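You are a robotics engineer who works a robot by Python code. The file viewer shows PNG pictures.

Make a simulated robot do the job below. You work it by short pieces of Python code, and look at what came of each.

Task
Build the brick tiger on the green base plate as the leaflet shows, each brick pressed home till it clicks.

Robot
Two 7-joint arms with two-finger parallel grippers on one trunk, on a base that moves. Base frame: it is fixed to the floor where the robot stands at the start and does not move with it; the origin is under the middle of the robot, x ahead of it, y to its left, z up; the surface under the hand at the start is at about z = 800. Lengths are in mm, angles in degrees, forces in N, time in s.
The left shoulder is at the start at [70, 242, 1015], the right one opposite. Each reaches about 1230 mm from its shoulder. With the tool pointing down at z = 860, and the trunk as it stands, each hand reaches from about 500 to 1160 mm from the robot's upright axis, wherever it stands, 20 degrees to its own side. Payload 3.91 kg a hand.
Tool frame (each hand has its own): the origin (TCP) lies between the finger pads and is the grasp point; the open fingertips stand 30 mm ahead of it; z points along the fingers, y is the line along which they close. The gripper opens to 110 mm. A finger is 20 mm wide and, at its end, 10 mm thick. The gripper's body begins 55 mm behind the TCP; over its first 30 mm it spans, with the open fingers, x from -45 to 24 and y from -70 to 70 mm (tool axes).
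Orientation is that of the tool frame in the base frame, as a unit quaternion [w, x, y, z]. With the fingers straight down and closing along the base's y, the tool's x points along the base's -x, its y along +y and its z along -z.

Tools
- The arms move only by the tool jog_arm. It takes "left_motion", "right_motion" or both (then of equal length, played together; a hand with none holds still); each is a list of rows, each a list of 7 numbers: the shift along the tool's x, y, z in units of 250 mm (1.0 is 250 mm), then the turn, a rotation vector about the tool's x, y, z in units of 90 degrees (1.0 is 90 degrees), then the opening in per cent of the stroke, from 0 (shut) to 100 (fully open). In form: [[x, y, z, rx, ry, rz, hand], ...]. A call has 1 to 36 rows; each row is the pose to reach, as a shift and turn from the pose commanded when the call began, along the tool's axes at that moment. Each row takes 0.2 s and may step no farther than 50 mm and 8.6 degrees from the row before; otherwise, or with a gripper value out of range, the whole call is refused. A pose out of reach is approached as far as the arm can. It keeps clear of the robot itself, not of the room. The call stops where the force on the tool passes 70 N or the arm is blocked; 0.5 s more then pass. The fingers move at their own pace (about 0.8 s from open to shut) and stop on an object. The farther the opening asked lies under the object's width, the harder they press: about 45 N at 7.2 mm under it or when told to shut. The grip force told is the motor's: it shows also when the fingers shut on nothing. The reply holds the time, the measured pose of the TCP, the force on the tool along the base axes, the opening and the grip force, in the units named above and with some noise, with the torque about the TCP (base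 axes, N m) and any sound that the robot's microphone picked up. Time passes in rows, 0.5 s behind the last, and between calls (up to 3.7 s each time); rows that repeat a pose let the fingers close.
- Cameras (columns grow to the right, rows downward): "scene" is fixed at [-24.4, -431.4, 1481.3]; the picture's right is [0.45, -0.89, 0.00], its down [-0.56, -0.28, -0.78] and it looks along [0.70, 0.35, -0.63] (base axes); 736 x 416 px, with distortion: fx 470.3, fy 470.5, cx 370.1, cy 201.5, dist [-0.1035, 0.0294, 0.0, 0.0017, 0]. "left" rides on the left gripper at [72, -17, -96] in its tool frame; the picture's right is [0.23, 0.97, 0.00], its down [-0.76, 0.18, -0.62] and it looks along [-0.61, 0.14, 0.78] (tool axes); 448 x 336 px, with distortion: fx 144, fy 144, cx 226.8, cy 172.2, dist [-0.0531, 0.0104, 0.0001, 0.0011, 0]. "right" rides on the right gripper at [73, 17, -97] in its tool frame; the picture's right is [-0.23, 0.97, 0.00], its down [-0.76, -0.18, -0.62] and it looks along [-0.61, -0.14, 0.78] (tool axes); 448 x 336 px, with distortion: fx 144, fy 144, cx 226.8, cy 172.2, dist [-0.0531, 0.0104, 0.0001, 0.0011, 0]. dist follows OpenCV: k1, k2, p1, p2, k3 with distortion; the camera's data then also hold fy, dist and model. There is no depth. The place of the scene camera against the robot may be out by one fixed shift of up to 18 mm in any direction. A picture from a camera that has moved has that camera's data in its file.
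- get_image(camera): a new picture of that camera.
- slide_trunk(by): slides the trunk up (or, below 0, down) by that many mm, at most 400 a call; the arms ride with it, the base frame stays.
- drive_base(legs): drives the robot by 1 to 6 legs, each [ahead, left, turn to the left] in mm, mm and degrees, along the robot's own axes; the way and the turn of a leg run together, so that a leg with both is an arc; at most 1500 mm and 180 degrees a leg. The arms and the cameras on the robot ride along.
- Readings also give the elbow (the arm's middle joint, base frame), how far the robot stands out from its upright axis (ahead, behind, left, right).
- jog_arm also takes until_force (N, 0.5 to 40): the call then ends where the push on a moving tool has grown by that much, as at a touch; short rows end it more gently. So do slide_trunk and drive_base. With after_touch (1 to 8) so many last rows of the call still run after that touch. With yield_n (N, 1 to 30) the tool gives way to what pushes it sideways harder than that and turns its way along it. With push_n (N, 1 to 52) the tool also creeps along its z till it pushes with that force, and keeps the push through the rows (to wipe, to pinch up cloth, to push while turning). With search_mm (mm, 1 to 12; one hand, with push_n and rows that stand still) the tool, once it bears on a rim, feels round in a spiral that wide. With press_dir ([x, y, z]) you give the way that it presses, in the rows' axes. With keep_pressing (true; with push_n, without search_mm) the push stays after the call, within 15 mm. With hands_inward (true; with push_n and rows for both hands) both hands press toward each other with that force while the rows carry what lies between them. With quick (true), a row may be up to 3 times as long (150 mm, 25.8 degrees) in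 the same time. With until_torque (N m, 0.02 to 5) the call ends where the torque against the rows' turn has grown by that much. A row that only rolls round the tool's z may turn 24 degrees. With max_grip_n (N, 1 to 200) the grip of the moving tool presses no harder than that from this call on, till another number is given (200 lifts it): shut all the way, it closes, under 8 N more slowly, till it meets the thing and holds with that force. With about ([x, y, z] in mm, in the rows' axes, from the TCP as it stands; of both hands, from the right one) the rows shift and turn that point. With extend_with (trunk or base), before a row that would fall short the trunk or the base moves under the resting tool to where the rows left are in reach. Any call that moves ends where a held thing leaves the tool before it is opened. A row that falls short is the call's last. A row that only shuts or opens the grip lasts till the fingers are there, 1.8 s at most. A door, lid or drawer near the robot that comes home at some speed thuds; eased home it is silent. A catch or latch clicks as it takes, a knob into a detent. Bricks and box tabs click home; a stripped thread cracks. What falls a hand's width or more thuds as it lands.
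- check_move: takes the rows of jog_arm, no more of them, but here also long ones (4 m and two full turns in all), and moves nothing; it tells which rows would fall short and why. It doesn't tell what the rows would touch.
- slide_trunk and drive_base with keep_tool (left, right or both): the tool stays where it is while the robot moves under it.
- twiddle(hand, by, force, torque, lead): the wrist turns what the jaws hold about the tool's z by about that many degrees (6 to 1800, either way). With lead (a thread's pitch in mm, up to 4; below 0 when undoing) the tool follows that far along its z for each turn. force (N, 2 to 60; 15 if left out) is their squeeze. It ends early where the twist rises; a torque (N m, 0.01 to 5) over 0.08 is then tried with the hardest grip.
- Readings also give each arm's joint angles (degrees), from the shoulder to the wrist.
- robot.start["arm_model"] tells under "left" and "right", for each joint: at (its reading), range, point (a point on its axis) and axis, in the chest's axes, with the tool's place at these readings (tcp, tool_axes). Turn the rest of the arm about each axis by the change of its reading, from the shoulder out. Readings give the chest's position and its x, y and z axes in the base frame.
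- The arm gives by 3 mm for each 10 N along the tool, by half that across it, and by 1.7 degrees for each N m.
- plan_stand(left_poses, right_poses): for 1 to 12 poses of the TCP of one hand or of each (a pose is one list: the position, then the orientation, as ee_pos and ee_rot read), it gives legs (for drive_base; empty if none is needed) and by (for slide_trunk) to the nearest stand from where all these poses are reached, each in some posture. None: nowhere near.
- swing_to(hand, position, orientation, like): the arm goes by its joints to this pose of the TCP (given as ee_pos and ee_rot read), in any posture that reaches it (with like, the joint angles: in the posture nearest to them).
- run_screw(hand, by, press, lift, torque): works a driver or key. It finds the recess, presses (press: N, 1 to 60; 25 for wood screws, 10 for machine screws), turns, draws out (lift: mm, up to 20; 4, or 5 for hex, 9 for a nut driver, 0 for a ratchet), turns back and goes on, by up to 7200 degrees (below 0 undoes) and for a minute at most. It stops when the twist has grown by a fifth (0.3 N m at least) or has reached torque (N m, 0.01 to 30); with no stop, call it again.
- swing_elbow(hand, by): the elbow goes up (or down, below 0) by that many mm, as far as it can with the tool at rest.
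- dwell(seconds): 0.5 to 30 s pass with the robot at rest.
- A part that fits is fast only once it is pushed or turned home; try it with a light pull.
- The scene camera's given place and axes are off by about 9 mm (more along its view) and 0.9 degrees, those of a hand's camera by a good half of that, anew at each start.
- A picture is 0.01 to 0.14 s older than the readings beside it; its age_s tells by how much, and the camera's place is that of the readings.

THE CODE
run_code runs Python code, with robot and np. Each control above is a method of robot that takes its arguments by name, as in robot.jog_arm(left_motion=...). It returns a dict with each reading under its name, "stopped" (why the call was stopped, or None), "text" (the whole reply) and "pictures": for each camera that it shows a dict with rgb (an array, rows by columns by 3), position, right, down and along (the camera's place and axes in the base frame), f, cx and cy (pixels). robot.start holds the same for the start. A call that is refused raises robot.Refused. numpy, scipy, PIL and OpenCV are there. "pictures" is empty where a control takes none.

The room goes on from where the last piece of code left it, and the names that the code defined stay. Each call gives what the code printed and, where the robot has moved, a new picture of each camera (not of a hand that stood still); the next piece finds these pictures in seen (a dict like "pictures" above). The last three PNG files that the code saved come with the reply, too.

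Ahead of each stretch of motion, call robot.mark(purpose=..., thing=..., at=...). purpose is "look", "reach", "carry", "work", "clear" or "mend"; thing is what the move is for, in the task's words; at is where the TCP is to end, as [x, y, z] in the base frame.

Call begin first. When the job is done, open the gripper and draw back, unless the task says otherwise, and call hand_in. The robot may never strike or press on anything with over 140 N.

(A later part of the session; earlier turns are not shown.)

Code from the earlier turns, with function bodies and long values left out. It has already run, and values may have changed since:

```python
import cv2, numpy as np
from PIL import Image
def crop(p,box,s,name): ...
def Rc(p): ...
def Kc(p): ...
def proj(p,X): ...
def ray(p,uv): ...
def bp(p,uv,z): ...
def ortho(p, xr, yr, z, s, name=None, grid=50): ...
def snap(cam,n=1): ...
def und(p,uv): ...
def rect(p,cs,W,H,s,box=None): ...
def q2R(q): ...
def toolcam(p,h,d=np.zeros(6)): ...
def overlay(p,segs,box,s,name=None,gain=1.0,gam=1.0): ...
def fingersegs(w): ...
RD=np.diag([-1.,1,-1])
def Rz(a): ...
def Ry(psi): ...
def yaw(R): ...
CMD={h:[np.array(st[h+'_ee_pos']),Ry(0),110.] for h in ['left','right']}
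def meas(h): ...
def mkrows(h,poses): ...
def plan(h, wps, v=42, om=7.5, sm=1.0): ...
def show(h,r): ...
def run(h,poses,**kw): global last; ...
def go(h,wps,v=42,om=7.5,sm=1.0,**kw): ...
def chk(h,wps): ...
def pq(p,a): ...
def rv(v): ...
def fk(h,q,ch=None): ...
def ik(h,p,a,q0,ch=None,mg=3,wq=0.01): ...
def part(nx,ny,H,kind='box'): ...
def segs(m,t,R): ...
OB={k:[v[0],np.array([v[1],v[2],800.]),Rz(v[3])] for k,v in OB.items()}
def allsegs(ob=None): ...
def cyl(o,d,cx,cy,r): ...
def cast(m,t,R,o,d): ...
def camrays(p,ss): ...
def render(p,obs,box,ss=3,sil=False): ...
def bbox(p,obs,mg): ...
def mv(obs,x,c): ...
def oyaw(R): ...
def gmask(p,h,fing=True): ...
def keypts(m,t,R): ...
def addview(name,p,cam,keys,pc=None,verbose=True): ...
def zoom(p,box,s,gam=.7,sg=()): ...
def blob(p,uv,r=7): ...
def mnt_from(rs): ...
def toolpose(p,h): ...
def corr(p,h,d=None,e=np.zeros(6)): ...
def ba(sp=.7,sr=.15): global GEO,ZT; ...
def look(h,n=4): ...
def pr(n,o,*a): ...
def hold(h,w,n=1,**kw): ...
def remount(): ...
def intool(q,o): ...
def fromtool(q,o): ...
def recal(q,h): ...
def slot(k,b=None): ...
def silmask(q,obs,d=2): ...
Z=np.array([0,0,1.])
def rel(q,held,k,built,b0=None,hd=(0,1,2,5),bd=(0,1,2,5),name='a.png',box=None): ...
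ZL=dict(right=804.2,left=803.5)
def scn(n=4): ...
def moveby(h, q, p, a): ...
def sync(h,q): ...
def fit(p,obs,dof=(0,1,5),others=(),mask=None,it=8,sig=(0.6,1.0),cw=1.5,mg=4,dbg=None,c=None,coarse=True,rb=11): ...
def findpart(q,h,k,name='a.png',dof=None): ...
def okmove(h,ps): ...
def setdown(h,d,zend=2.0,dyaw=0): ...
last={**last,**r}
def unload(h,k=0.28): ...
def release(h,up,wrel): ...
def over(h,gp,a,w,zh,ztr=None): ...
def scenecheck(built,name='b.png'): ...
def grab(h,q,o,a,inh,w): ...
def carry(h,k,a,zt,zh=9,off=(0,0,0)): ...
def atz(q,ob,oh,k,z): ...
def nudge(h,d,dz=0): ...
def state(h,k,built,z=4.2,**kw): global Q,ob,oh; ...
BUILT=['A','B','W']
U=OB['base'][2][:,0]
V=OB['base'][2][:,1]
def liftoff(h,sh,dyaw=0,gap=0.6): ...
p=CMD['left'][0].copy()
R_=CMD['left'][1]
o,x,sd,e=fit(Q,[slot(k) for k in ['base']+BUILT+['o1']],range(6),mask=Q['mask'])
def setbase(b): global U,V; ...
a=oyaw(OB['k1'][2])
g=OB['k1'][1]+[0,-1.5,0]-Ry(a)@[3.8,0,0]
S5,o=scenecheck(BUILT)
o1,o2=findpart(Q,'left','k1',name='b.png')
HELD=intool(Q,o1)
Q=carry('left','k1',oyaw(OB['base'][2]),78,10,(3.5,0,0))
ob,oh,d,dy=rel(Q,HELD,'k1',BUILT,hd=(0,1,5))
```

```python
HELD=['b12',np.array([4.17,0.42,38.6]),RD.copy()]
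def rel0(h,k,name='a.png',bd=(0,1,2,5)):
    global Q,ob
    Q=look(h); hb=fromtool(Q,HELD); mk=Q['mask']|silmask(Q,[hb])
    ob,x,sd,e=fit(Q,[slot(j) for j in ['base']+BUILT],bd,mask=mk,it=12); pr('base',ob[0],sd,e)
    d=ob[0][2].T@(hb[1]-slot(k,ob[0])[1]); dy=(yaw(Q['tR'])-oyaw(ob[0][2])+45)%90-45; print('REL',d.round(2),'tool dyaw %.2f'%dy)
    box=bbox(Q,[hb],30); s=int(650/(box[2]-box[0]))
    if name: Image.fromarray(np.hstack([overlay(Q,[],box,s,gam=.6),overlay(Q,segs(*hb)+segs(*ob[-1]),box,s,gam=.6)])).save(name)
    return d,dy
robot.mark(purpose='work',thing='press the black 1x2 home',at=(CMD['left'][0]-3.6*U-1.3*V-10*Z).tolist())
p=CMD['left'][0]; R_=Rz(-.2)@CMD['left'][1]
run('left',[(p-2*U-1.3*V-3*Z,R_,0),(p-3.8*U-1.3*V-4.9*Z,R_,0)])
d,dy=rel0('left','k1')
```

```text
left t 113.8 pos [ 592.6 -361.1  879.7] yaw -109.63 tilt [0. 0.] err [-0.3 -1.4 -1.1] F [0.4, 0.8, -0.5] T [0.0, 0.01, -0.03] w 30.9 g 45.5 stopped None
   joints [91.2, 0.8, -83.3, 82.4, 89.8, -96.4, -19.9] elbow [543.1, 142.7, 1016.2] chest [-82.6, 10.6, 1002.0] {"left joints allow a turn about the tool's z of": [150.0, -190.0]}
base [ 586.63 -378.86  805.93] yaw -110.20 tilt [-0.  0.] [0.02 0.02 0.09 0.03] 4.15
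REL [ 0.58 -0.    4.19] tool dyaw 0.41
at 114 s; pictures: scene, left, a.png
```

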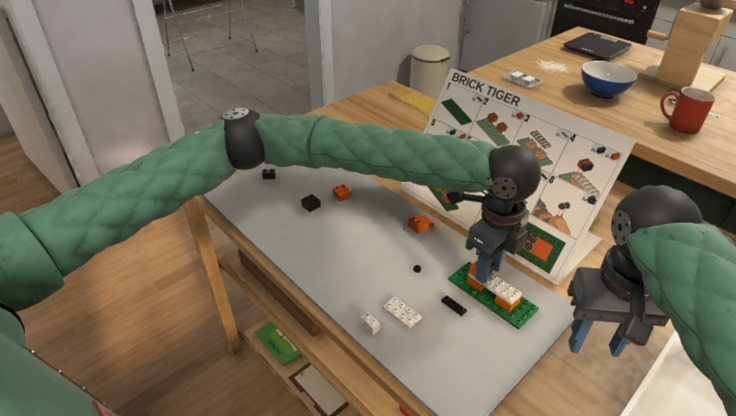

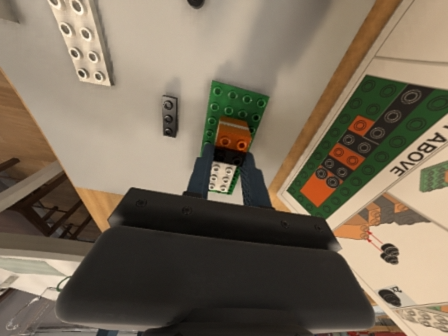

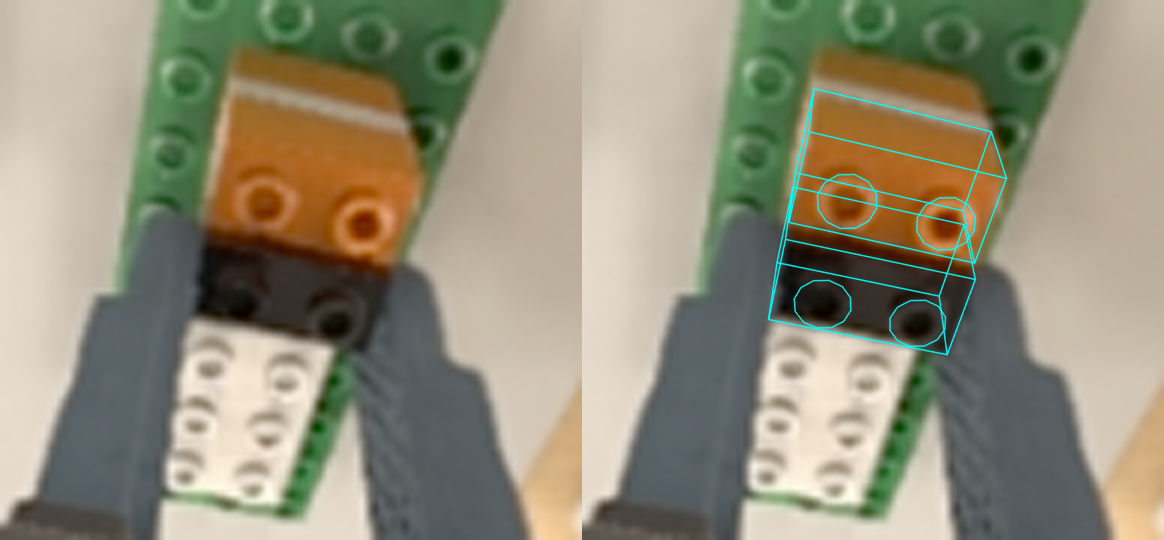

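```python
nudge('left',[0.9,0])
def press(h,F,n=9,sh=np.zeros(3)):
    p=CMD[h][0]; R=CMD[h][1]
    return run(h,[(p+np.array(sh)*min(i/4,1),R,0) for i in range(n)],push_n=F)
r=press('left',36,9,-0.6*U-0.3*V)
d,dy=rel0('left','k1')
```

```text
left t 114.3 pos [ 593.5 -359.   880.9] yaw -109.63 tilt [0. 0.] err [ 0.3 -0.2  0.1] F [0.2, 0.0, 0.6] T [-0.04, -0.02, 0.01] w 30.9 g 45.5 stopped None
   joints [91.2, 0.9, -83.3, 82.5, 89.8, -96.4, -20.0] elbow [549.1, 145.4, 1019.0] chest [-82.6, 10.5, 1002.0] {"left joints allow a turn about the tool's z of": [150.0, -190.0]}
left t 116.3 pos [ 593.7 -359.6  875.2] yaw -109.95 tilt [-0.25 -0.04] err [ 0.6 -1.5 -5.6] F [-0.1, -1.5, 36.1] T [0.13, 0.19, 0.09] w 30.9 g 44.7 stopped None
   joints [90.6, 0.8, -83.3, 82.1, 89.4, -96.2, -20.7] elbow [545.0, 139.2, 1011.7] chest [-85.1, 11.3, 1002.5] {'left_mean force': [0.94, -1.83, 36.34], 'right_mean force': [0.23, 0.16, 0.19], "left joints allow a turn about the tool's z of": [150.0, -190.0], 'heard': 'click'}
base [ 588.76 -378.15  805.98] yaw -109.95 tilt [-0.  0.] [0.02 0.02 0.09 0.03] 4.41
REL [ 1.05  0.11 -1.32] tool dyaw -0.15
at 116 s; pictures: scene, left, a.png
```

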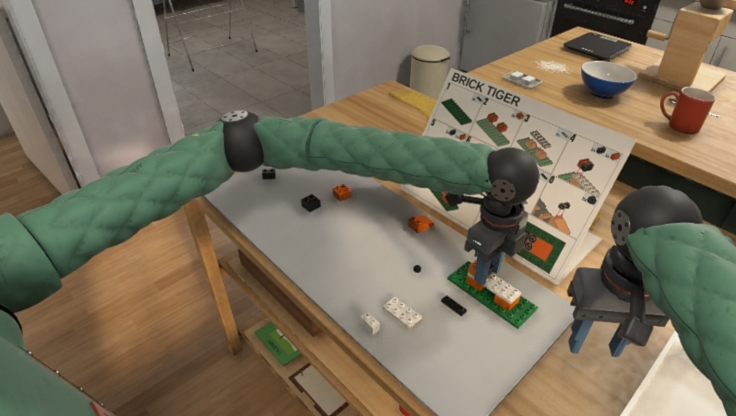

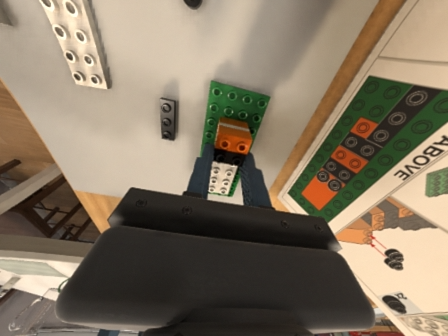

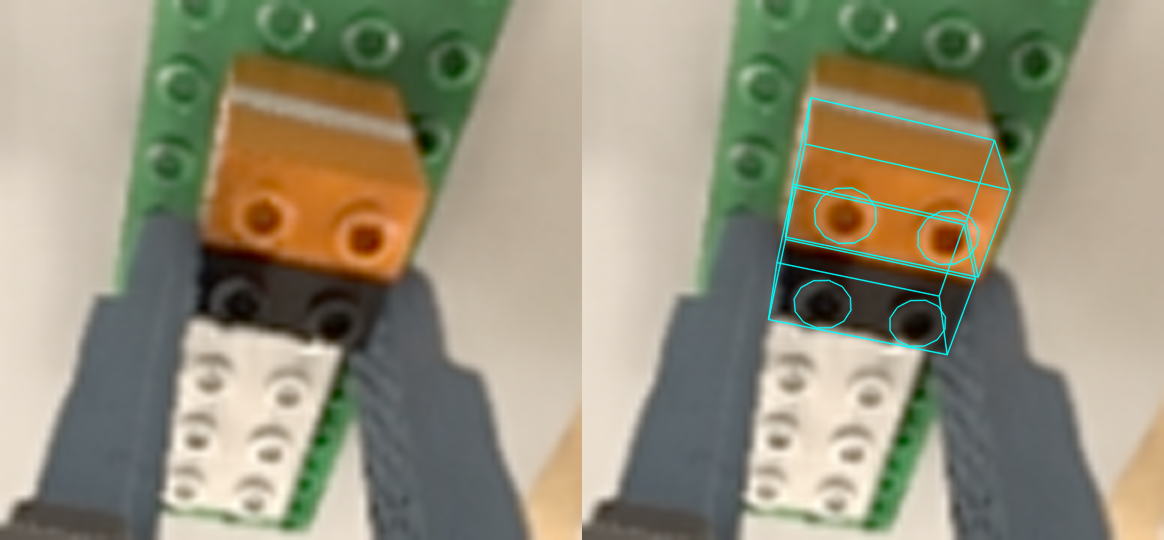

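```python
setbase(ob[0]); BUILT.append('k1')
robot.mark(purpose='clear',thing='black 1x2 brick',at=(meas('left')[0]+34*Z).tolist())
release('left',34,42)
a=oyaw(OB['o2'][2]); g=OB['o2'][1]+[0,1,0]-Ry(a)@[3.8,0,0]; print(g,a)
robot.mark(purpose='reach',thing='orange 1x2 brick (third stripe)',at=[g[0],g[1],843])
over('left',g,a,44,869)
Q=look('left'); print(Q['tp']); ZL['left']=804.6; o1,o2=findpart(Q,'left','o2'); findpart(Q,'left','k2',name=None)
S6,o=scenecheck(BUILT)
```

```text
left t 118.4 pos [ 592.4 -359.4  907.6] yaw -110.11 tilt [-0.04  0.25] err [-1.3  0.2 -1.6] F [0.7, 0.2, 0.3] T [0.0, 0.02, -0.02] w 41.7 g 0.1 stopped None
   joints [92.2, 0.7, -81.4, 82.0, 90.6, -98.4, -20.5] elbow [540.9, 142.5, 1027.9] chest [-81.7, 10.8, 1001.3] {"left joints allow a turn about the tool's z of": [150.0, -190.0]}
[801.72433387 229.61978202 805.5       ] -16.175718198471618
left t 122.9 pos [799.1 231.8 866.9] yaw -16.21 tilt [-0.03 -0.23] err [-2.6  2.2 -2.1] F [0.3, 0.2, -0.2] T [0.01, 0.01, -0.02] w 44.8 g 0.1 stopped None
   joints [88.5, 50.3, -81.3, 91.5, 88.9, -97.0, 32.9] elbow [439.4, 583.9, 996.7] chest [-81.7, 14.2, 1003.5] {"left joints allow a turn about the tool's z of": [200.0, -140.0]}
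[799.23791416 230.19757693 867.77481364]
o2 [797.28 230.77 804.6 ] yaw -15.59 tilt [-0.  0.] [0.07 0.08 0.33] 3.51 intool [ 2.11  0.01 63.17]
 free z [797.27 230.77 804.6 ] yaw -15.57 tilt [-0.  0.] [0.08 0.08 0.76 0.33] 3.49 intool [ 2.11  0.   63.17]
k2 [697.7 210.6 804.6] yaw 32.13 tilt [-0.  0.] [0.02 0.02 0.09] 3.04 intool [ 91.98 -47.38  63.08]
 free z [697.73 210.64 804.81] yaw 32.13 tilt [-0.  0.] [0.02 0.02 0.18 0.09] 3.03 intool [ 91.96 -47.34  62.87]
scene base [ 589.36 -377.3   803.86] yaw -109.75 tilt [-0.  0.] [0.04 0.04 0.04] 3.68
at 123 s; pictures: scene, left, a.png, b.png
```

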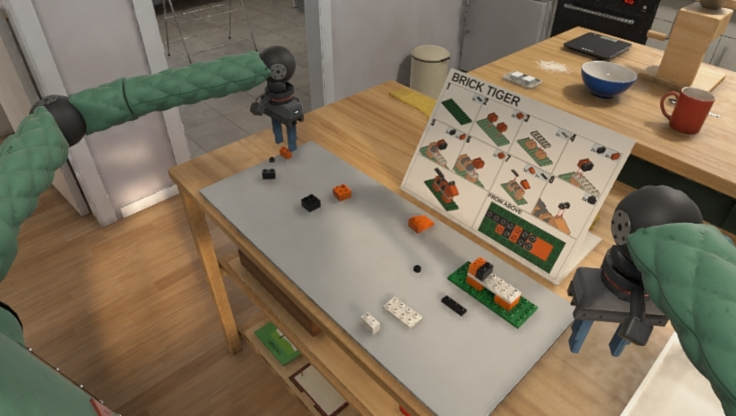

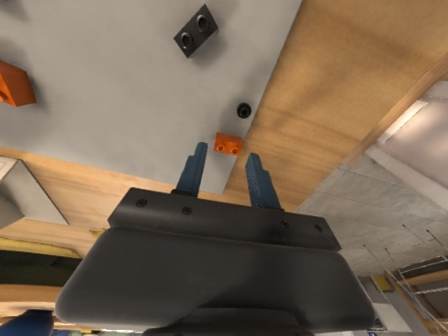

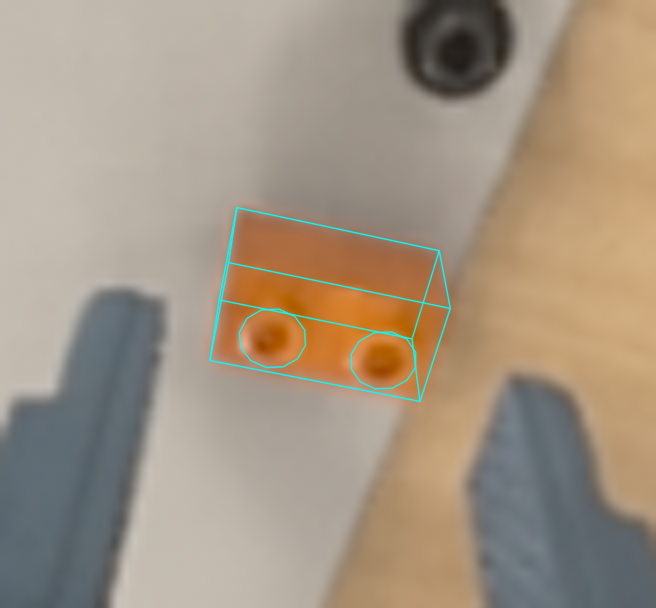

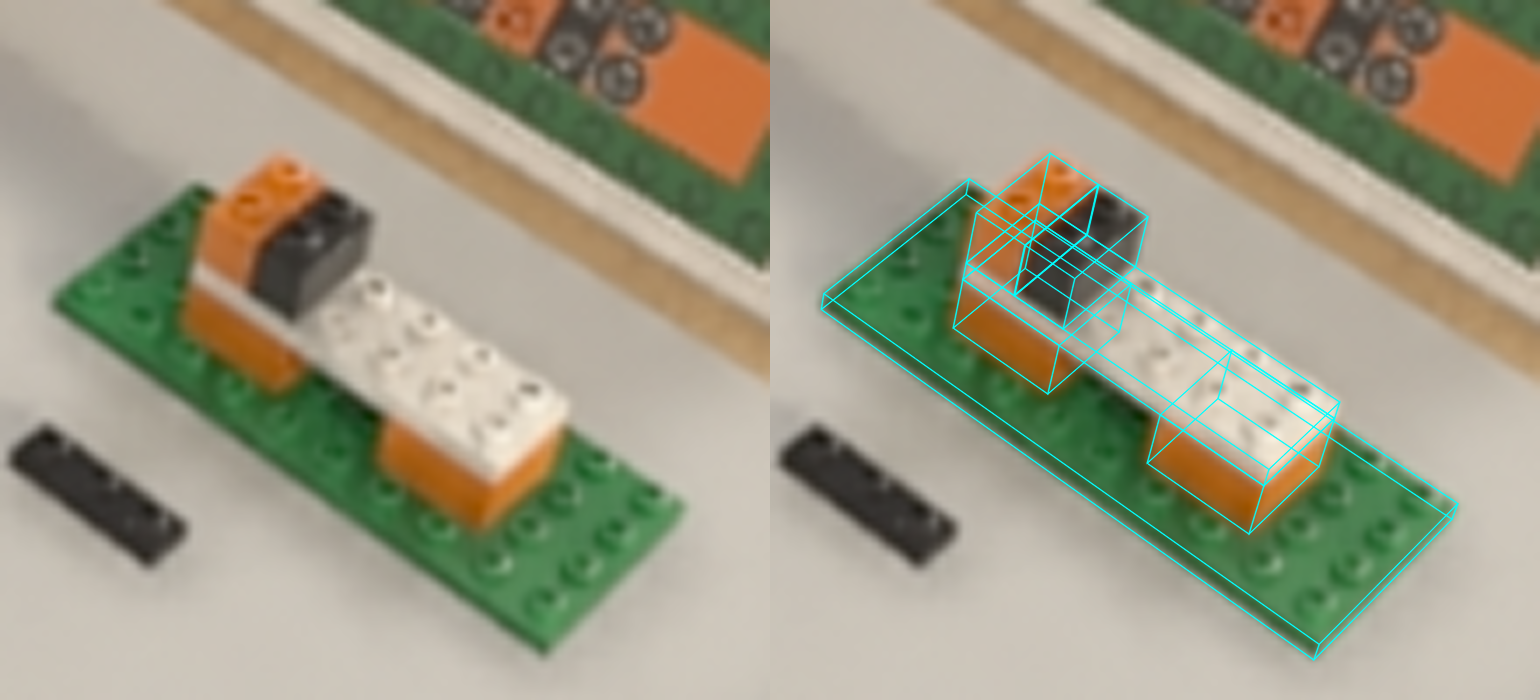

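```python
def basefromscene(o): setbase(['base',o[0][1]+[-1.1,0,0],Rz(-.15)@o[0][2]])
def resync(h,q): CMD[h][0]=(q['tp']+meas(h)[0])/2
basefromscene(o); OB['o2']=o1
grab('left',Q,o1,-15.9,(4,0.35,38),44)
Q=look('left'); QG=Q; resync('left',Q); print(Q['tp']); _,k_=findpart(Q,'left','k2',name=None); OB['k2']=k_; ZL['left']=k_[1][2]; o1,o2=findpart(Q,'left','o2',name='b.png'); HELD=intool(Q,o1); ZL['left']=804.8
HELD=['b12',np.array([HELD[1][0],0.38,HELD[1][2]]),RD.copy()]
assert 28<last['left_gripper_width']<33
robot.mark(purpose='carry',thing='orange 1x2 brick (third stripe)',at=(slot('o2')[1]+38*Z+4*U).tolist())
Q=carry('left','o2',oyaw(OB['base'][2]),80,10,(3.5,0,0))
d,dy=rel0('left','o2')
```

```text
left t 124.9 pos [804.  228.4 842.3] yaw -15.74 tilt [0.13 0.1 ] err [ 0.5 -0.4 -1.5] F [-0.5, 0.4, 0.6] T [-0.01, 0.04, -0.03] w 30.8 g 44.6 stopped None
   joints [86.8, 49.9, -81.6, 91.0, 87.8, -95.8, 33.1] elbow [442.4, 581.4, 989.2] chest [-81.7, 14.1, 1003.5] {"left joints allow a turn about the tool's z of": [200.0, -140.0]}
[802.22636463 228.49973567 843.40396749]
k2 [697.4 210.4 804.6] yaw 32.25 tilt [-0.  0.] [0.02 0.02 0.09] 2.91 intool [ 95.77 -46.13  39.01]
 free z [697.56 210.67 805.72] yaw 32.40 tilt [-0.  0.] [0.02 0.02 0.15 0.08] 2.82 intool [ 95.69 -45.83  37.89]
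o2 [797.58 229.95 805.72] yaw -16.66 tilt [-0.  0.] [0.07 0.09 0.37] 3.53 intool [ 4.74  0.03 37.7 ]
 free z [798.38 230.01 804.44] yaw -16.29 tilt [-0.  0.] [0.08 0.1  0.65 0.35] 3.48 intool [ 3.98  0.3  38.98]
left t 130.4 pos [ 588.3 -375.5  886.3] yaw -109.63 tilt [-0.12 -0.23] err [0.5 1.9 1.2] F [-0.5, -1.3, -0.5] T [0.04, 0.03, -0.01] w 30.8 g 44.7 stopped None
   joints [91.3, -0.8, -82.8, 81.1, 89.6, -96.7, -19.7] elbow [542.1, 128.3, 1019.7] chest [-82.2, 10.2, 1001.9] {"left joints allow a turn about the tool's z of": [150.0, -190.0]}
[ 589.20589018 -376.70791683  885.06166192]
base [ 588.48 -378.16  804.84] yaw -109.96 tilt [-0.  0.] [0.02 0.02 0.08 0.03] 4.28
REL [ 1.66  0.65 10.52] tool dyaw 0.21
at 130 s; pictures: scene, left, b.png, a.png
```

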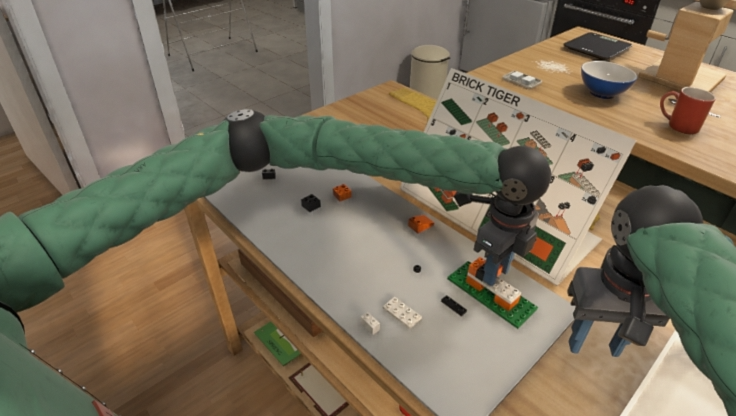

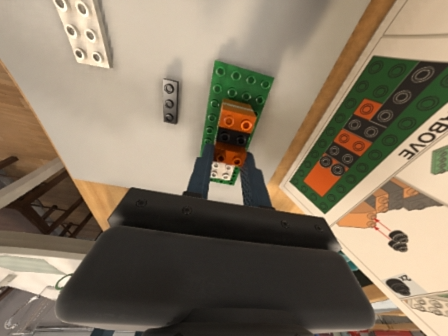

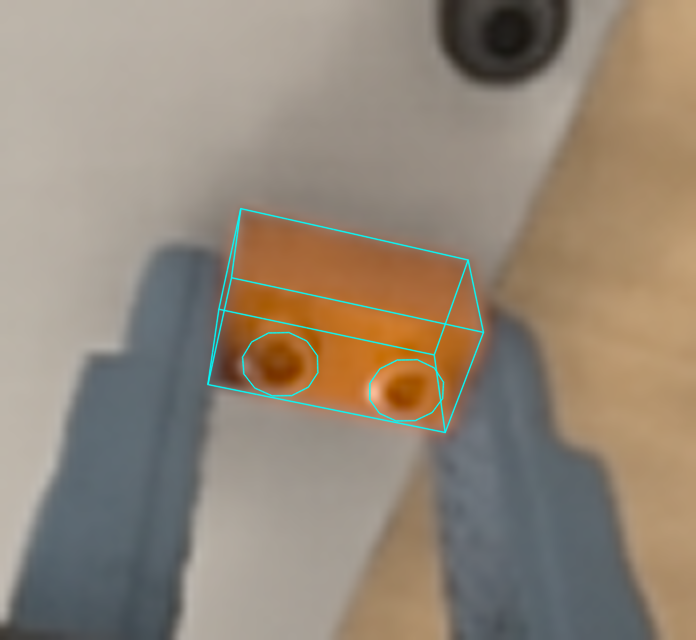

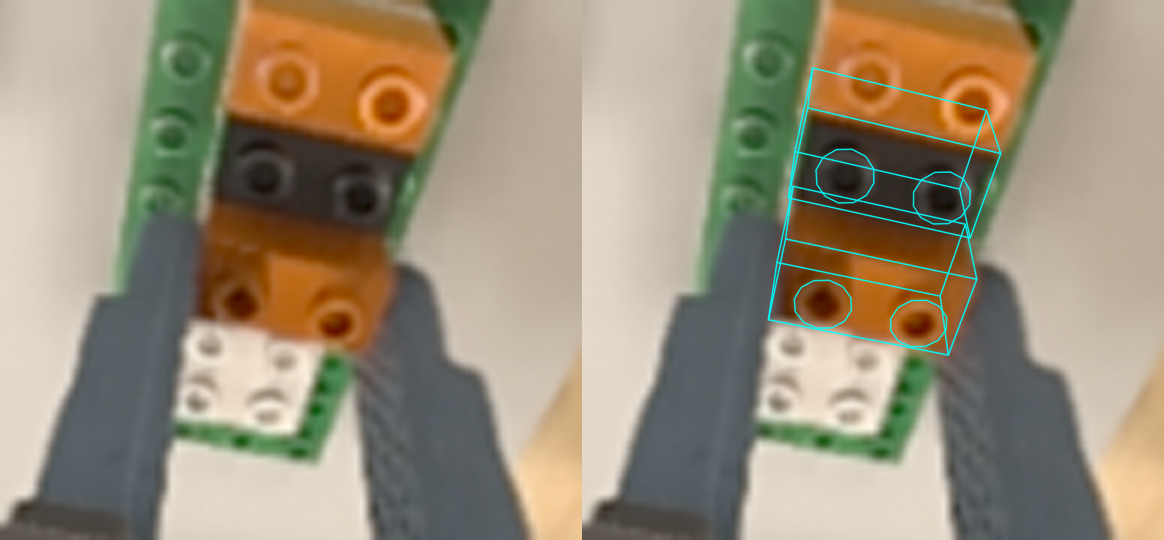

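```python
def snug(h,d,dy,zend=5.4,ov=0.6):
    p=CMD[h][0]; R_=Rz(-dy)@CMD[h][1]
    run(h,[(p-d[0]*.5*U-d[1]*V-(d[2]-zend)*.6*Z,R_,0),(p-(d[0]+ov)*U-d[1]*V-(d[2]-zend)*Z,R_,0)])
robot.mark(purpose='work',thing='press the second orange 1x2 home',at=(CMD['left'][0]-d[0]*U-d[1]*V-d[2]*Z).tolist())
snug('left',d,dy); d,dy=rel0('left','o2',name='b.png')
if abs(d[0])<.7 and abs(d[1])<.35 and abs(dy)<.7:
    r=press('left',36,9,-0.6*U-0.3*V); d,dy=rel0('left','o2')
```

```text
left t 131.1 pos [ 588.1 -374.4  878.6] yaw -110.20 tilt [-0.09 -0.07] err [ 0.1  0.6 -1.4] F [-0.1, 0.1, -0.5] T [0.0, -0.01, 0.01] w 30.8 g 44.9 stopped None
   joints [91.0, -0.6, -83.0, 81.3, 89.3, -96.6, -20.1] elbow [542.1, 129.3, 1016.7] chest [-82.1, 10.2, 1001.9] {"left joints allow a turn about the tool's z of": [150.0, -190.0]}
base [ 587.86 -377.51  804.86] yaw -109.92 tilt [-0.  0.] [0.02 0.02 0.08 0.03] 4.47
REL [ 0.42 -0.43  4.7 ] tool dyaw -0.38
at 131 s; pictures: scene, left, b.png
```

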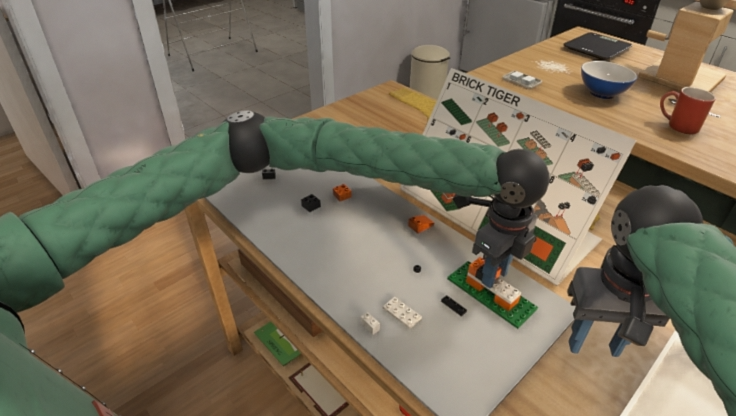

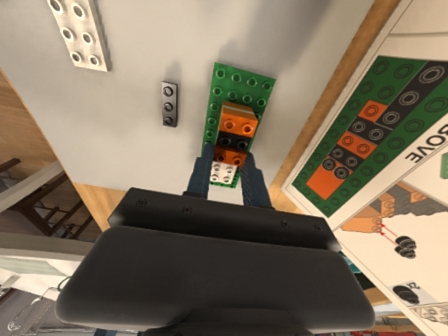

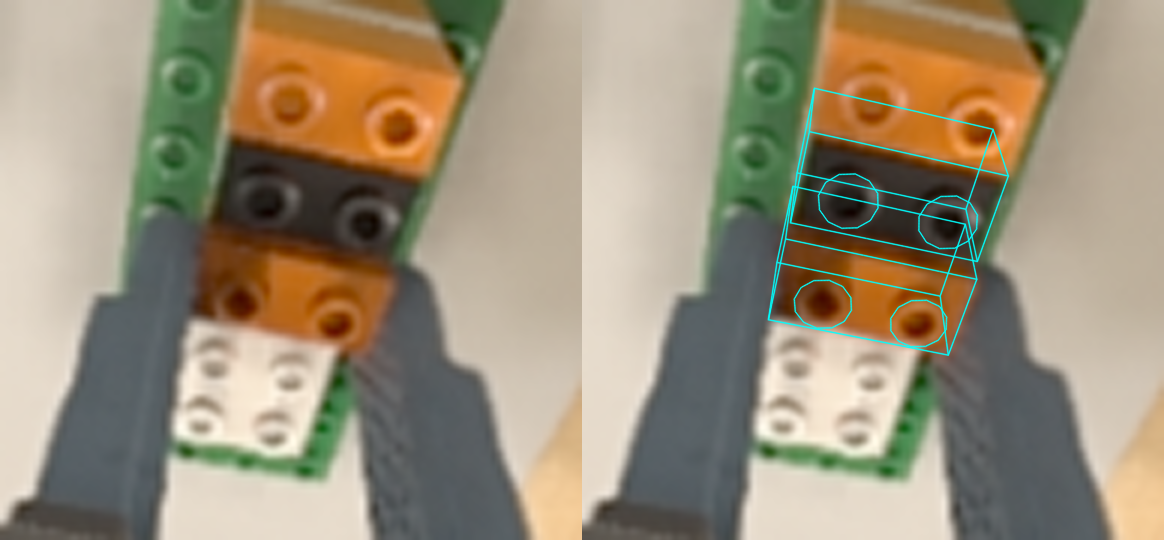

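```python
CMD['left'][1]=CMD['left'][1]
run('left',[(CMD['left'][0]-0.45*U+0.45*V,Rz(.25)@CMD['left'][1],0)])
d,dy=rel0('left','o2',name=None)
if abs(d[0])<.8 and abs(d[1])<.4:
    r=press('left',36,9,-0.5*U-0.2*V); d,dy=rel0('left','o2')
```

```text
left t 131.8 pos [ 587.4 -372.8  880. ] yaw -109.54 tilt [0. 0.] err [-1.2  2.   0. ] F [0.3, 0.0, -0.7] T [0.01, -0.01, -0.01] w 30.8 g 44.7 stopped None
   joints [91.0, -0.6, -83.0, 81.3, 89.4, -96.7, -19.7] elbow [542.1, 129.3, 1016.7] chest [-82.2, 10.2, 1001.9] {"left joints allow a turn about the tool's z of": [150.0, -190.0]}
base [ 587.48 -377.07  806.97] yaw -110.04 tilt [-0.  0.] [0.02 0.02 0.08 0.03] 4.4
REL [ 0.41 -0.13  5.08] tool dyaw 0.23
left t 133.7 pos [ 588.4 -372.6  873.6] yaw -109.79 tilt [-0.03 -0.16] err [-0.1  1.6 -6.4] F [0.6, -0.8, 35.6] T [0.15, 0.12, 0.01] w 30.8 g 44.5 stopped None
   joints [90.3, -0.7, -83.1, 80.9, 88.8, -96.5, -20.0] elbow [538.8, 128.4, 1011.5] chest [-84.2, 10.5, 1003.4] {'left_mean force': [0.8, -1.21, 36.34], 'right_mean force': [0.0, 0.04, 0.04], "left joints allow a turn about the tool's z of": [150.0, -190.0], 'heard': 'click'}
base [ 588.07 -376.44  804.63] yaw -109.95 tilt [-0.  0.] [0.02 0.02 0.07 0.03] 4.43
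REL [ 0.61  0.05 -0.73] tool dyaw 0.17
at 134 s; pictures: scene, left, a.png
```

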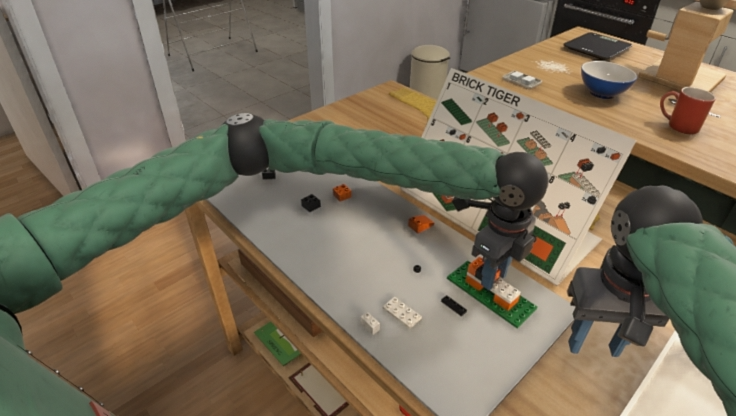

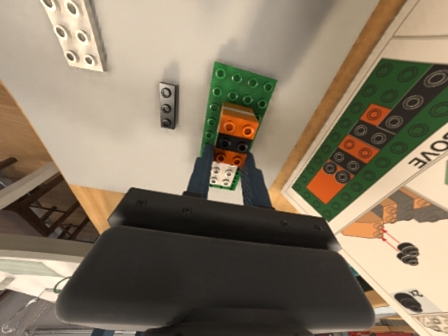

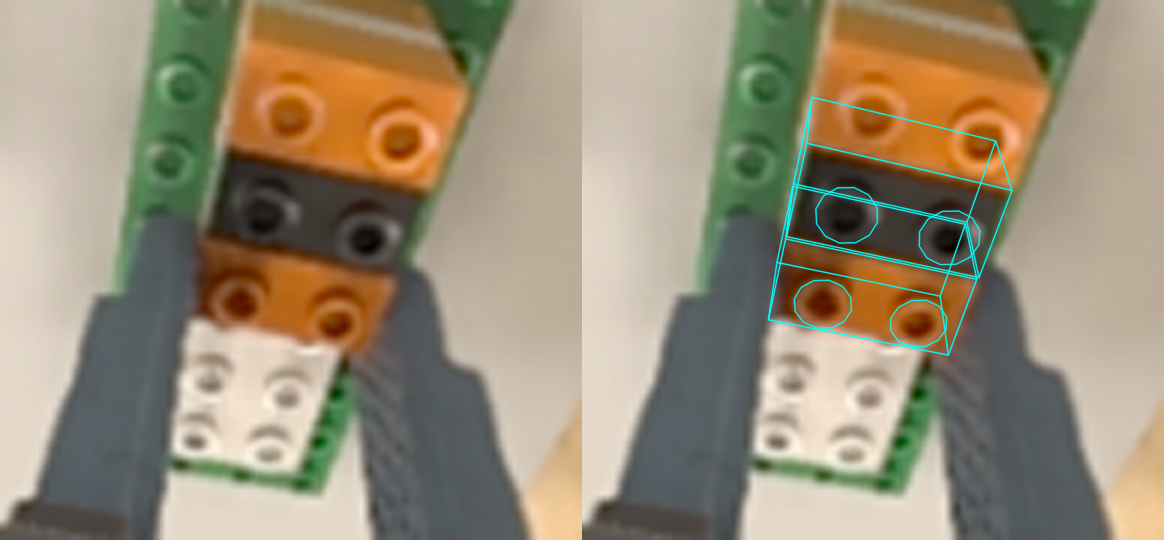

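```python
setbase(ob[0]); BUILT.append('o2')
robot.mark(purpose='clear',thing='orange 1x2 brick',at=(meas('left')[0]+34*Z).tolist())
release('left',34,42)
OB['k2'][2]=Rz(-147.7)
a=oyaw(OB['k2'][2]); g=OB['k2'][1]-Ry(a)@[3.8,0,0]; print(g,a)
robot.mark(purpose='reach',thing='black 1x2 brick (fourth stripe)',at=[g[0],g[1],843])
over('left',g,a,44,869)
Q=look('left'); print(Q['tp']); ZL['left']=805; o1,o2=findpart(Q,'left','k2')
S6,o=scenecheck(BUILT); basefromscene(o)
```

```text
left t 135.9 pos [ 588.3 -373.3  908.3] yaw -109.63 tilt [0. 0.] err [-0.1 -0.7  0.7] F [0.6, -0.6, -1.1] T [-0.01, 0.01, -0.01] w 41.9 g 0.0 stopped None
   joints [92.0, -0.9, -81.2, 80.8, 90.1, -98.7, -19.8] elbow [541.1, 126.8, 1027.6] chest [-81.9, 10.0, 1003.3] {"left joints allow a turn about the tool's z of": [150.0, -190.0]}
[694.3464516  208.63907818 805.71755174] -147.7
left t 140.2 pos [692.  208.8 868.1] yaw -147.26 tilt [-0.14  0.08] err [-2.3  0.2 -0.9] F [0.7, 0.3, 0.1] T [-0.01, 0.02, 0.01] w 45.0 g 0.2 stopped None
   joints [85.6, 55.3, -77.6, 107.6, 89.9, -98.7, -87.2] elbow [409.6, 619.7, 988.9] chest [-81.3, 14.5, 1002.2] {"left joints allow a turn about the tool's z of": [80.0, -260.0]}
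[694.05420766 207.3958121  870.28341328]
k2 [696.16 209.19 805.  ] yaw -147.53 tilt [-0.  0.] [0.05 0.06 0.25] 3.74 intool [ 2.61 -0.48 65.29]
 free z [696.33 209.41 805.56] yaw -147.58 tilt [-0.  0.] [0.05 0.06 0.67 0.24] 3.77 intool [ 2.88 -0.57 64.73]
scene base [ 589.85 -376.13  803.86] yaw -109.82 tilt [-0.  0.] [0.04 0.04 0.04] 3.65
at 140 s; pictures: scene, left, a.png, b.png
```

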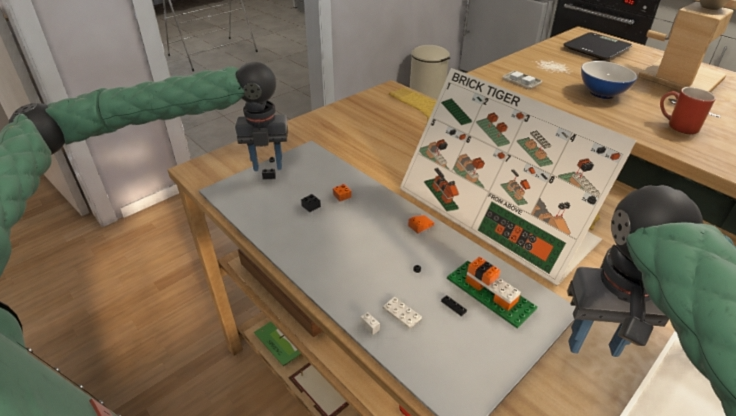

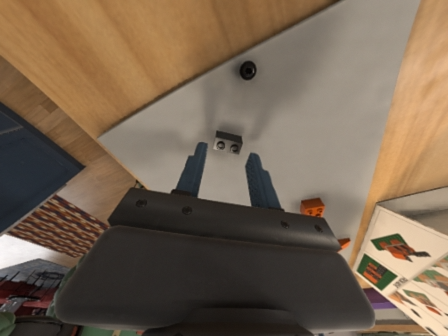

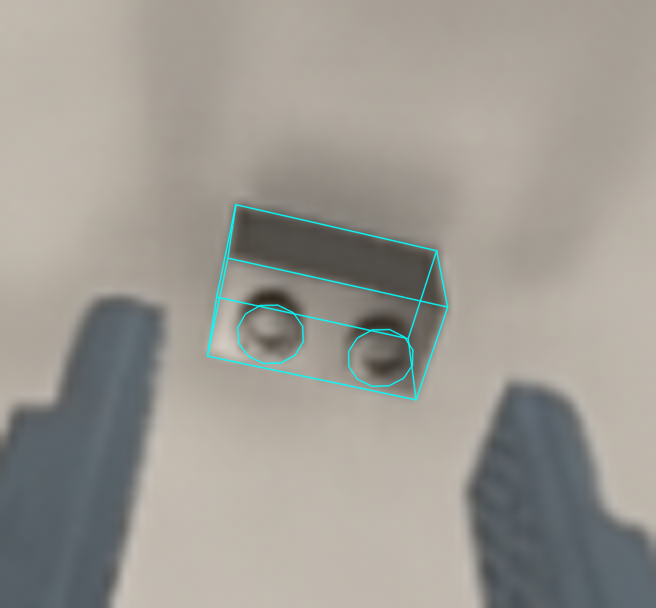

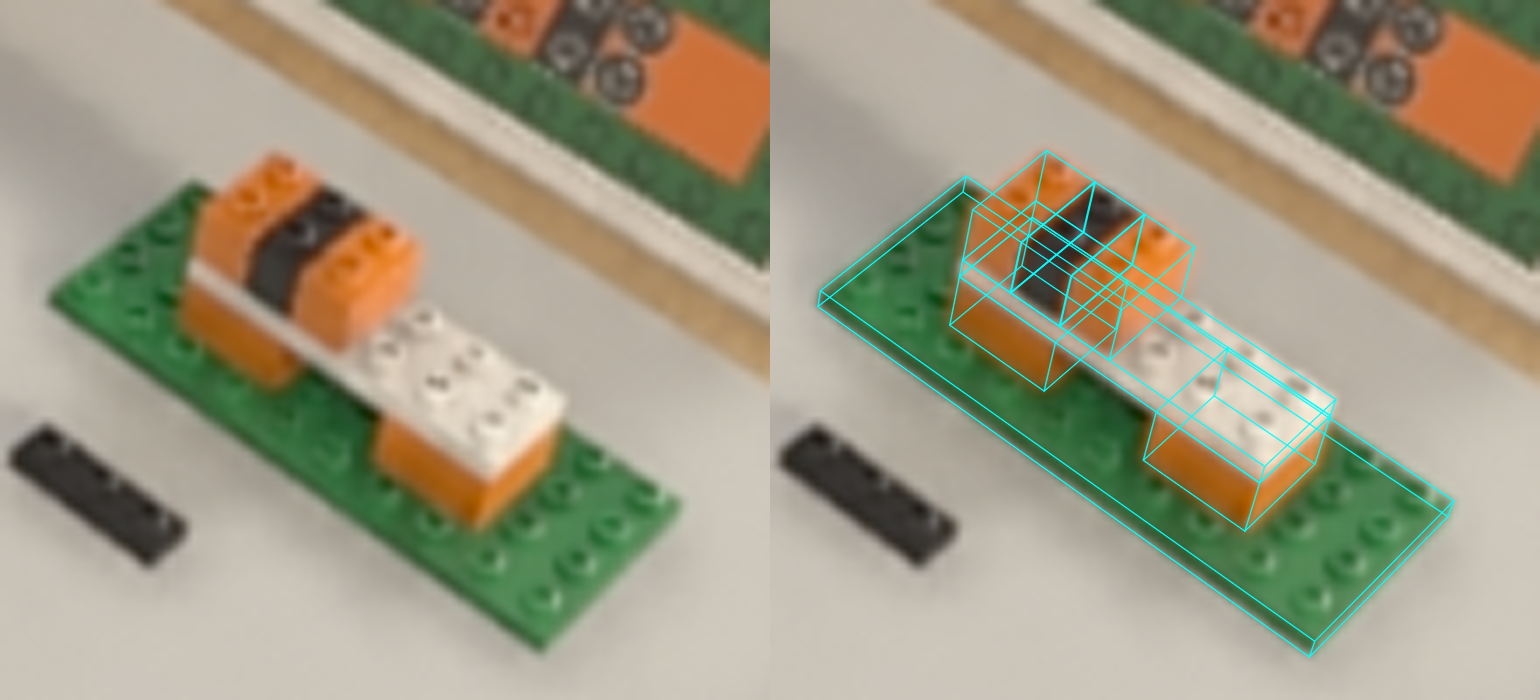

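```python
OB['k2']=o2
grab('left',Q,o2,-147.6,(4,0.35,38),44)
Q=look('left'); QG=Q; resync('left',Q); print(Q['tp']); ZL['left']=805.2+(Q['tp'][2]-CMD['left'][0][2]); o1,o2=findpart(Q,'left','k2',name='b.png'); HELD=intool(Q,o1); e_,_=findpart(Q,'left','e2',name=None); ZL['left']=805
HELD=['b12',np.array([HELD[1][0],0.35,HELD[1][2]]),RD.copy()]
assert 28<last['left_gripper_width']<33
robot.mark(purpose='carry',thing='black 1x2 brick (fourth stripe)',at=(slot('k2')[1]+38*Z+4*U).tolist())
Q=carry('left','k2',oyaw(OB['base'][2]),80,10,(3.8,0,0))
d,dy=rel0('left','k2')
```

```text
left t 141.9 pos [691.8 208.  840.9] yaw -147.73 tilt [ 0.03 -0.11] err [-1.3 -0.8 -1.4] F [-0.3, 0.5, -0.6] T [-0.02, -0.01, -0.03] w 31.0 g 45.0 stopped None
   joints [85.4, 55.6, -79.9, 107.9, 89.2, -96.6, -87.7] elbow [403.2, 618.3, 980.4] chest [-82.5, 14.1, 997.1] {"left joints allow a turn about the tool's z of": [80.0, -260.0]}
[692.84530878 207.86209625 842.3956969 ]
k2 [696.67 209.86 805.95] yaw -146.95 tilt [-0.  0.] [0.07 0.08 0.32] 4.07 intool [ 4.26  0.39 36.45]
 free z [696.95 210.13 806.63] yaw -146.74 tilt [-0.  0.] [0.07 0.08 0.69 0.36] 4.06 intool [ 4.64  0.31 35.77]
e2 [760.02 248.46 805.95] yaw 0.00 tilt [-0.  0.] [0.03 0.04] 2.84 intool [78.44  1.39 36.53]
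 free z [760.4  247.83 802.19] yaw 0.00 tilt [-0.  0.] [0.03 0.03 0.38] 2.36 intool [78.42  2.14 40.29]
left t 146.8 pos [ 582.4 -391.   884.1] yaw -109.79 tilt [-0.25 -0.04] err [-0.5  0.1  0.2] F [-0.7, -0.1, 1.4] T [-0.01, 0.01, -0.02] w 31.0 g 45.1 stopped None
   joints [91.8, -2.4, -83.1, 79.6, 90.0, -96.4, -19.6] elbow [537.4, 111.9, 1020.8] chest [-82.0, 10.6, 1000.0] {"left joints allow a turn about the tool's z of": [150.0, -190.0]}
[ 583.96310845 -389.91396096  883.77090224]
base [ 589.29 -374.89  805.99] yaw -109.97 tilt [-0.  0.] [0.02 0.02 0.08 0.03] 4.4
REL [3.75 0.53 9.32] tool dyaw 0.08
at 147 s; pictures: scene, left, b.png, a.png
```

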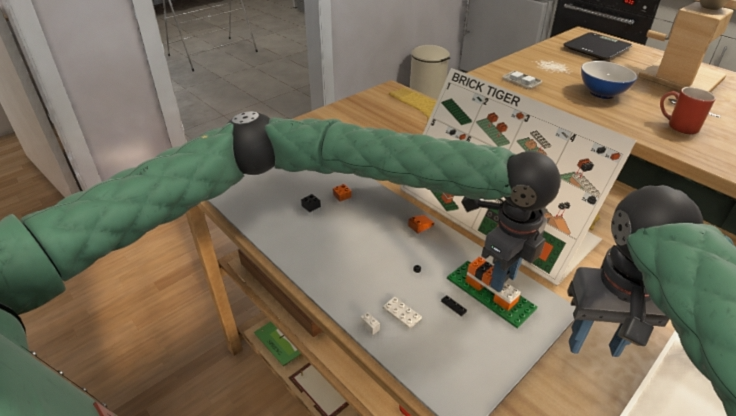

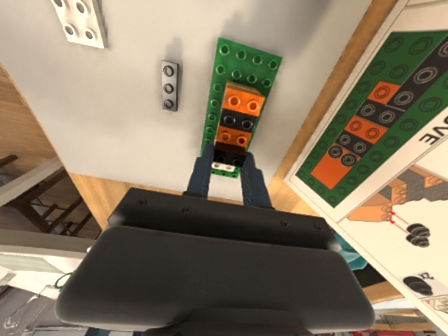

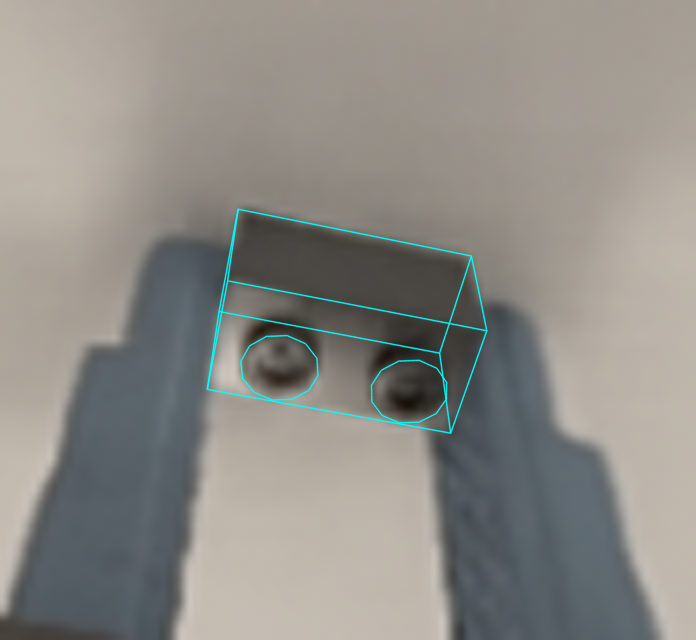

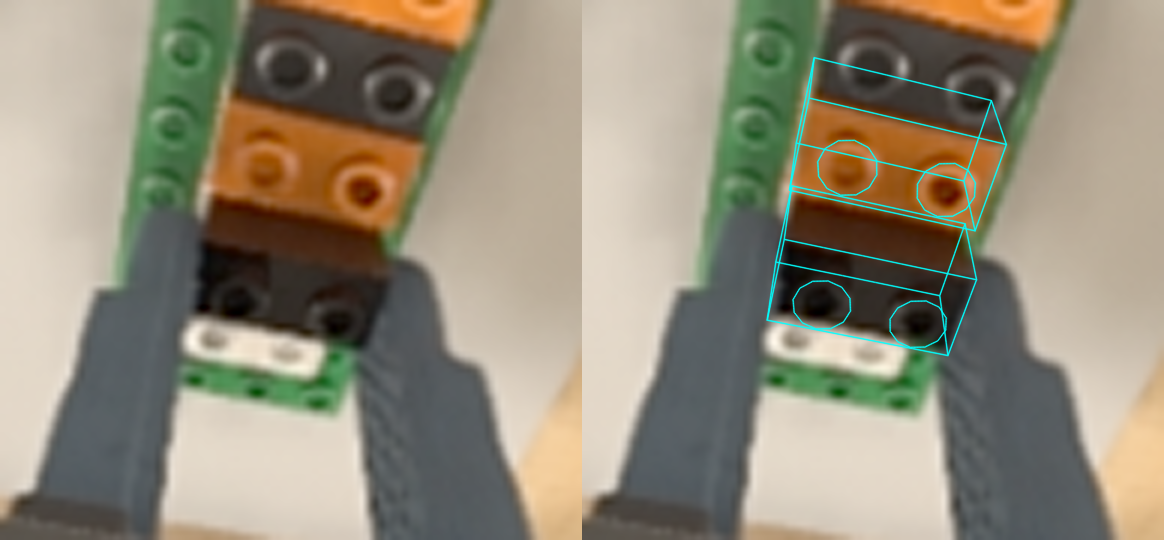

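```python
robot.mark(purpose='work',thing='press the second black 1x2 home',at=(CMD['left'][0]-d[0]*U-d[1]*V-d[2]*Z).tolist())
def seat_next(h,k,d,dy,F):
    snug(h,d,dy,5.6,.7); d,dy=rel0(h,k,name='b.png')
    if abs(d[1])>.3 or d[0]>.6:
        run(h,[(CMD[h][0]-max(d[0],0)*U-d[1]*V,CMD[h][1],0)]); d,dy=rel0(h,k,name='b.png')
    if abs(d[0])<.9 and abs(d[1])<.4 and abs(dy)<.7:
        r=press(h,F,9,-0.5*U-0.2*V); d,dy=rel0(h,k)
    return d,dy
d,dy=seat_next('left','k2',d,dy,36)
```

```text
left t 147.6 pos [ 584.9 -386.6  879.9] yaw -109.79 tilt [-0.25 -0.04] err [ 0.9  0.1 -0.2] F [-0.4, 0.2, 0.2] T [0.04, 0.05, -0.01] w 31.0 g 44.7 stopped None
   joints [91.5, -1.9, -83.2, 79.9, 89.8, -96.3, -19.8] elbow [536.7, 120.9, 1021.8] chest [-81.9, 10.7, 1000.0] {"left joints allow a turn about the tool's z of": [150.0, -190.0]}
base [ 587.85 -375.24  805.88] yaw -109.81 tilt [-0.  0.] [0.02 0.02 0.07 0.03] 4.35
REL [0.55 1.08 5.65] tool dyaw 0.00
left t 148.3 pos [ 583.3 -384.5  879.3] yaw -109.79 tilt [-0.25 -0.04] err [ 0.2  1.4 -0.8] F [0.2, 0.5, 0.1] T [-0.03, -0.03, 0.04] w 31.0 g 45.1 stopped None
   joints [91.5, -1.8, -83.2, 80.3, 89.8, -96.3, -19.6] elbow [540.2, 118.9, 1016.8] chest [-81.9, 10.7, 1000.0] {"left joints allow a turn about the tool's z of": [150.0, -190.0]}
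base [ 588.77 -375.16  805.78] yaw -109.79 tilt [-0.  0.] [0.02 0.02 0.07 0.03] 4.33
REL [ 0.5  -0.25  5.51] tool dyaw -0.00
left t 150.2 pos [ 584.2 -384.8  873.4] yaw -109.79 tilt [-0.16  0.03] err [ 1.1  0.5 -6.7] F [0.7, -0.1, 36.4] T [0.15, 0.08, 0.02] w 31.0 g 45.1 stopped None
   joints [90.9, -2.0, -83.4, 79.8, 89.3, -96.2, -20.0] elbow [539.1, 117.2, 1013.3] chest [-83.6, 10.6, 998.7] {'left_mean force': [0.67, -1.43, 36.07], 'right_mean force': [-0.03, -0.14, 0.11], "left joints allow a turn about the tool's z of": [150.0, -190.0], 'heard': 'click'}
base [ 587.95 -375.44  806.35] yaw -109.79 tilt [-0.  0.] [0.02 0.02 0.07 0.03] 4.44
REL [ 0.65  0.04 -0.55] tool dyaw -0.04
at 150 s; pictures: scene, left, b.png, a.png
```

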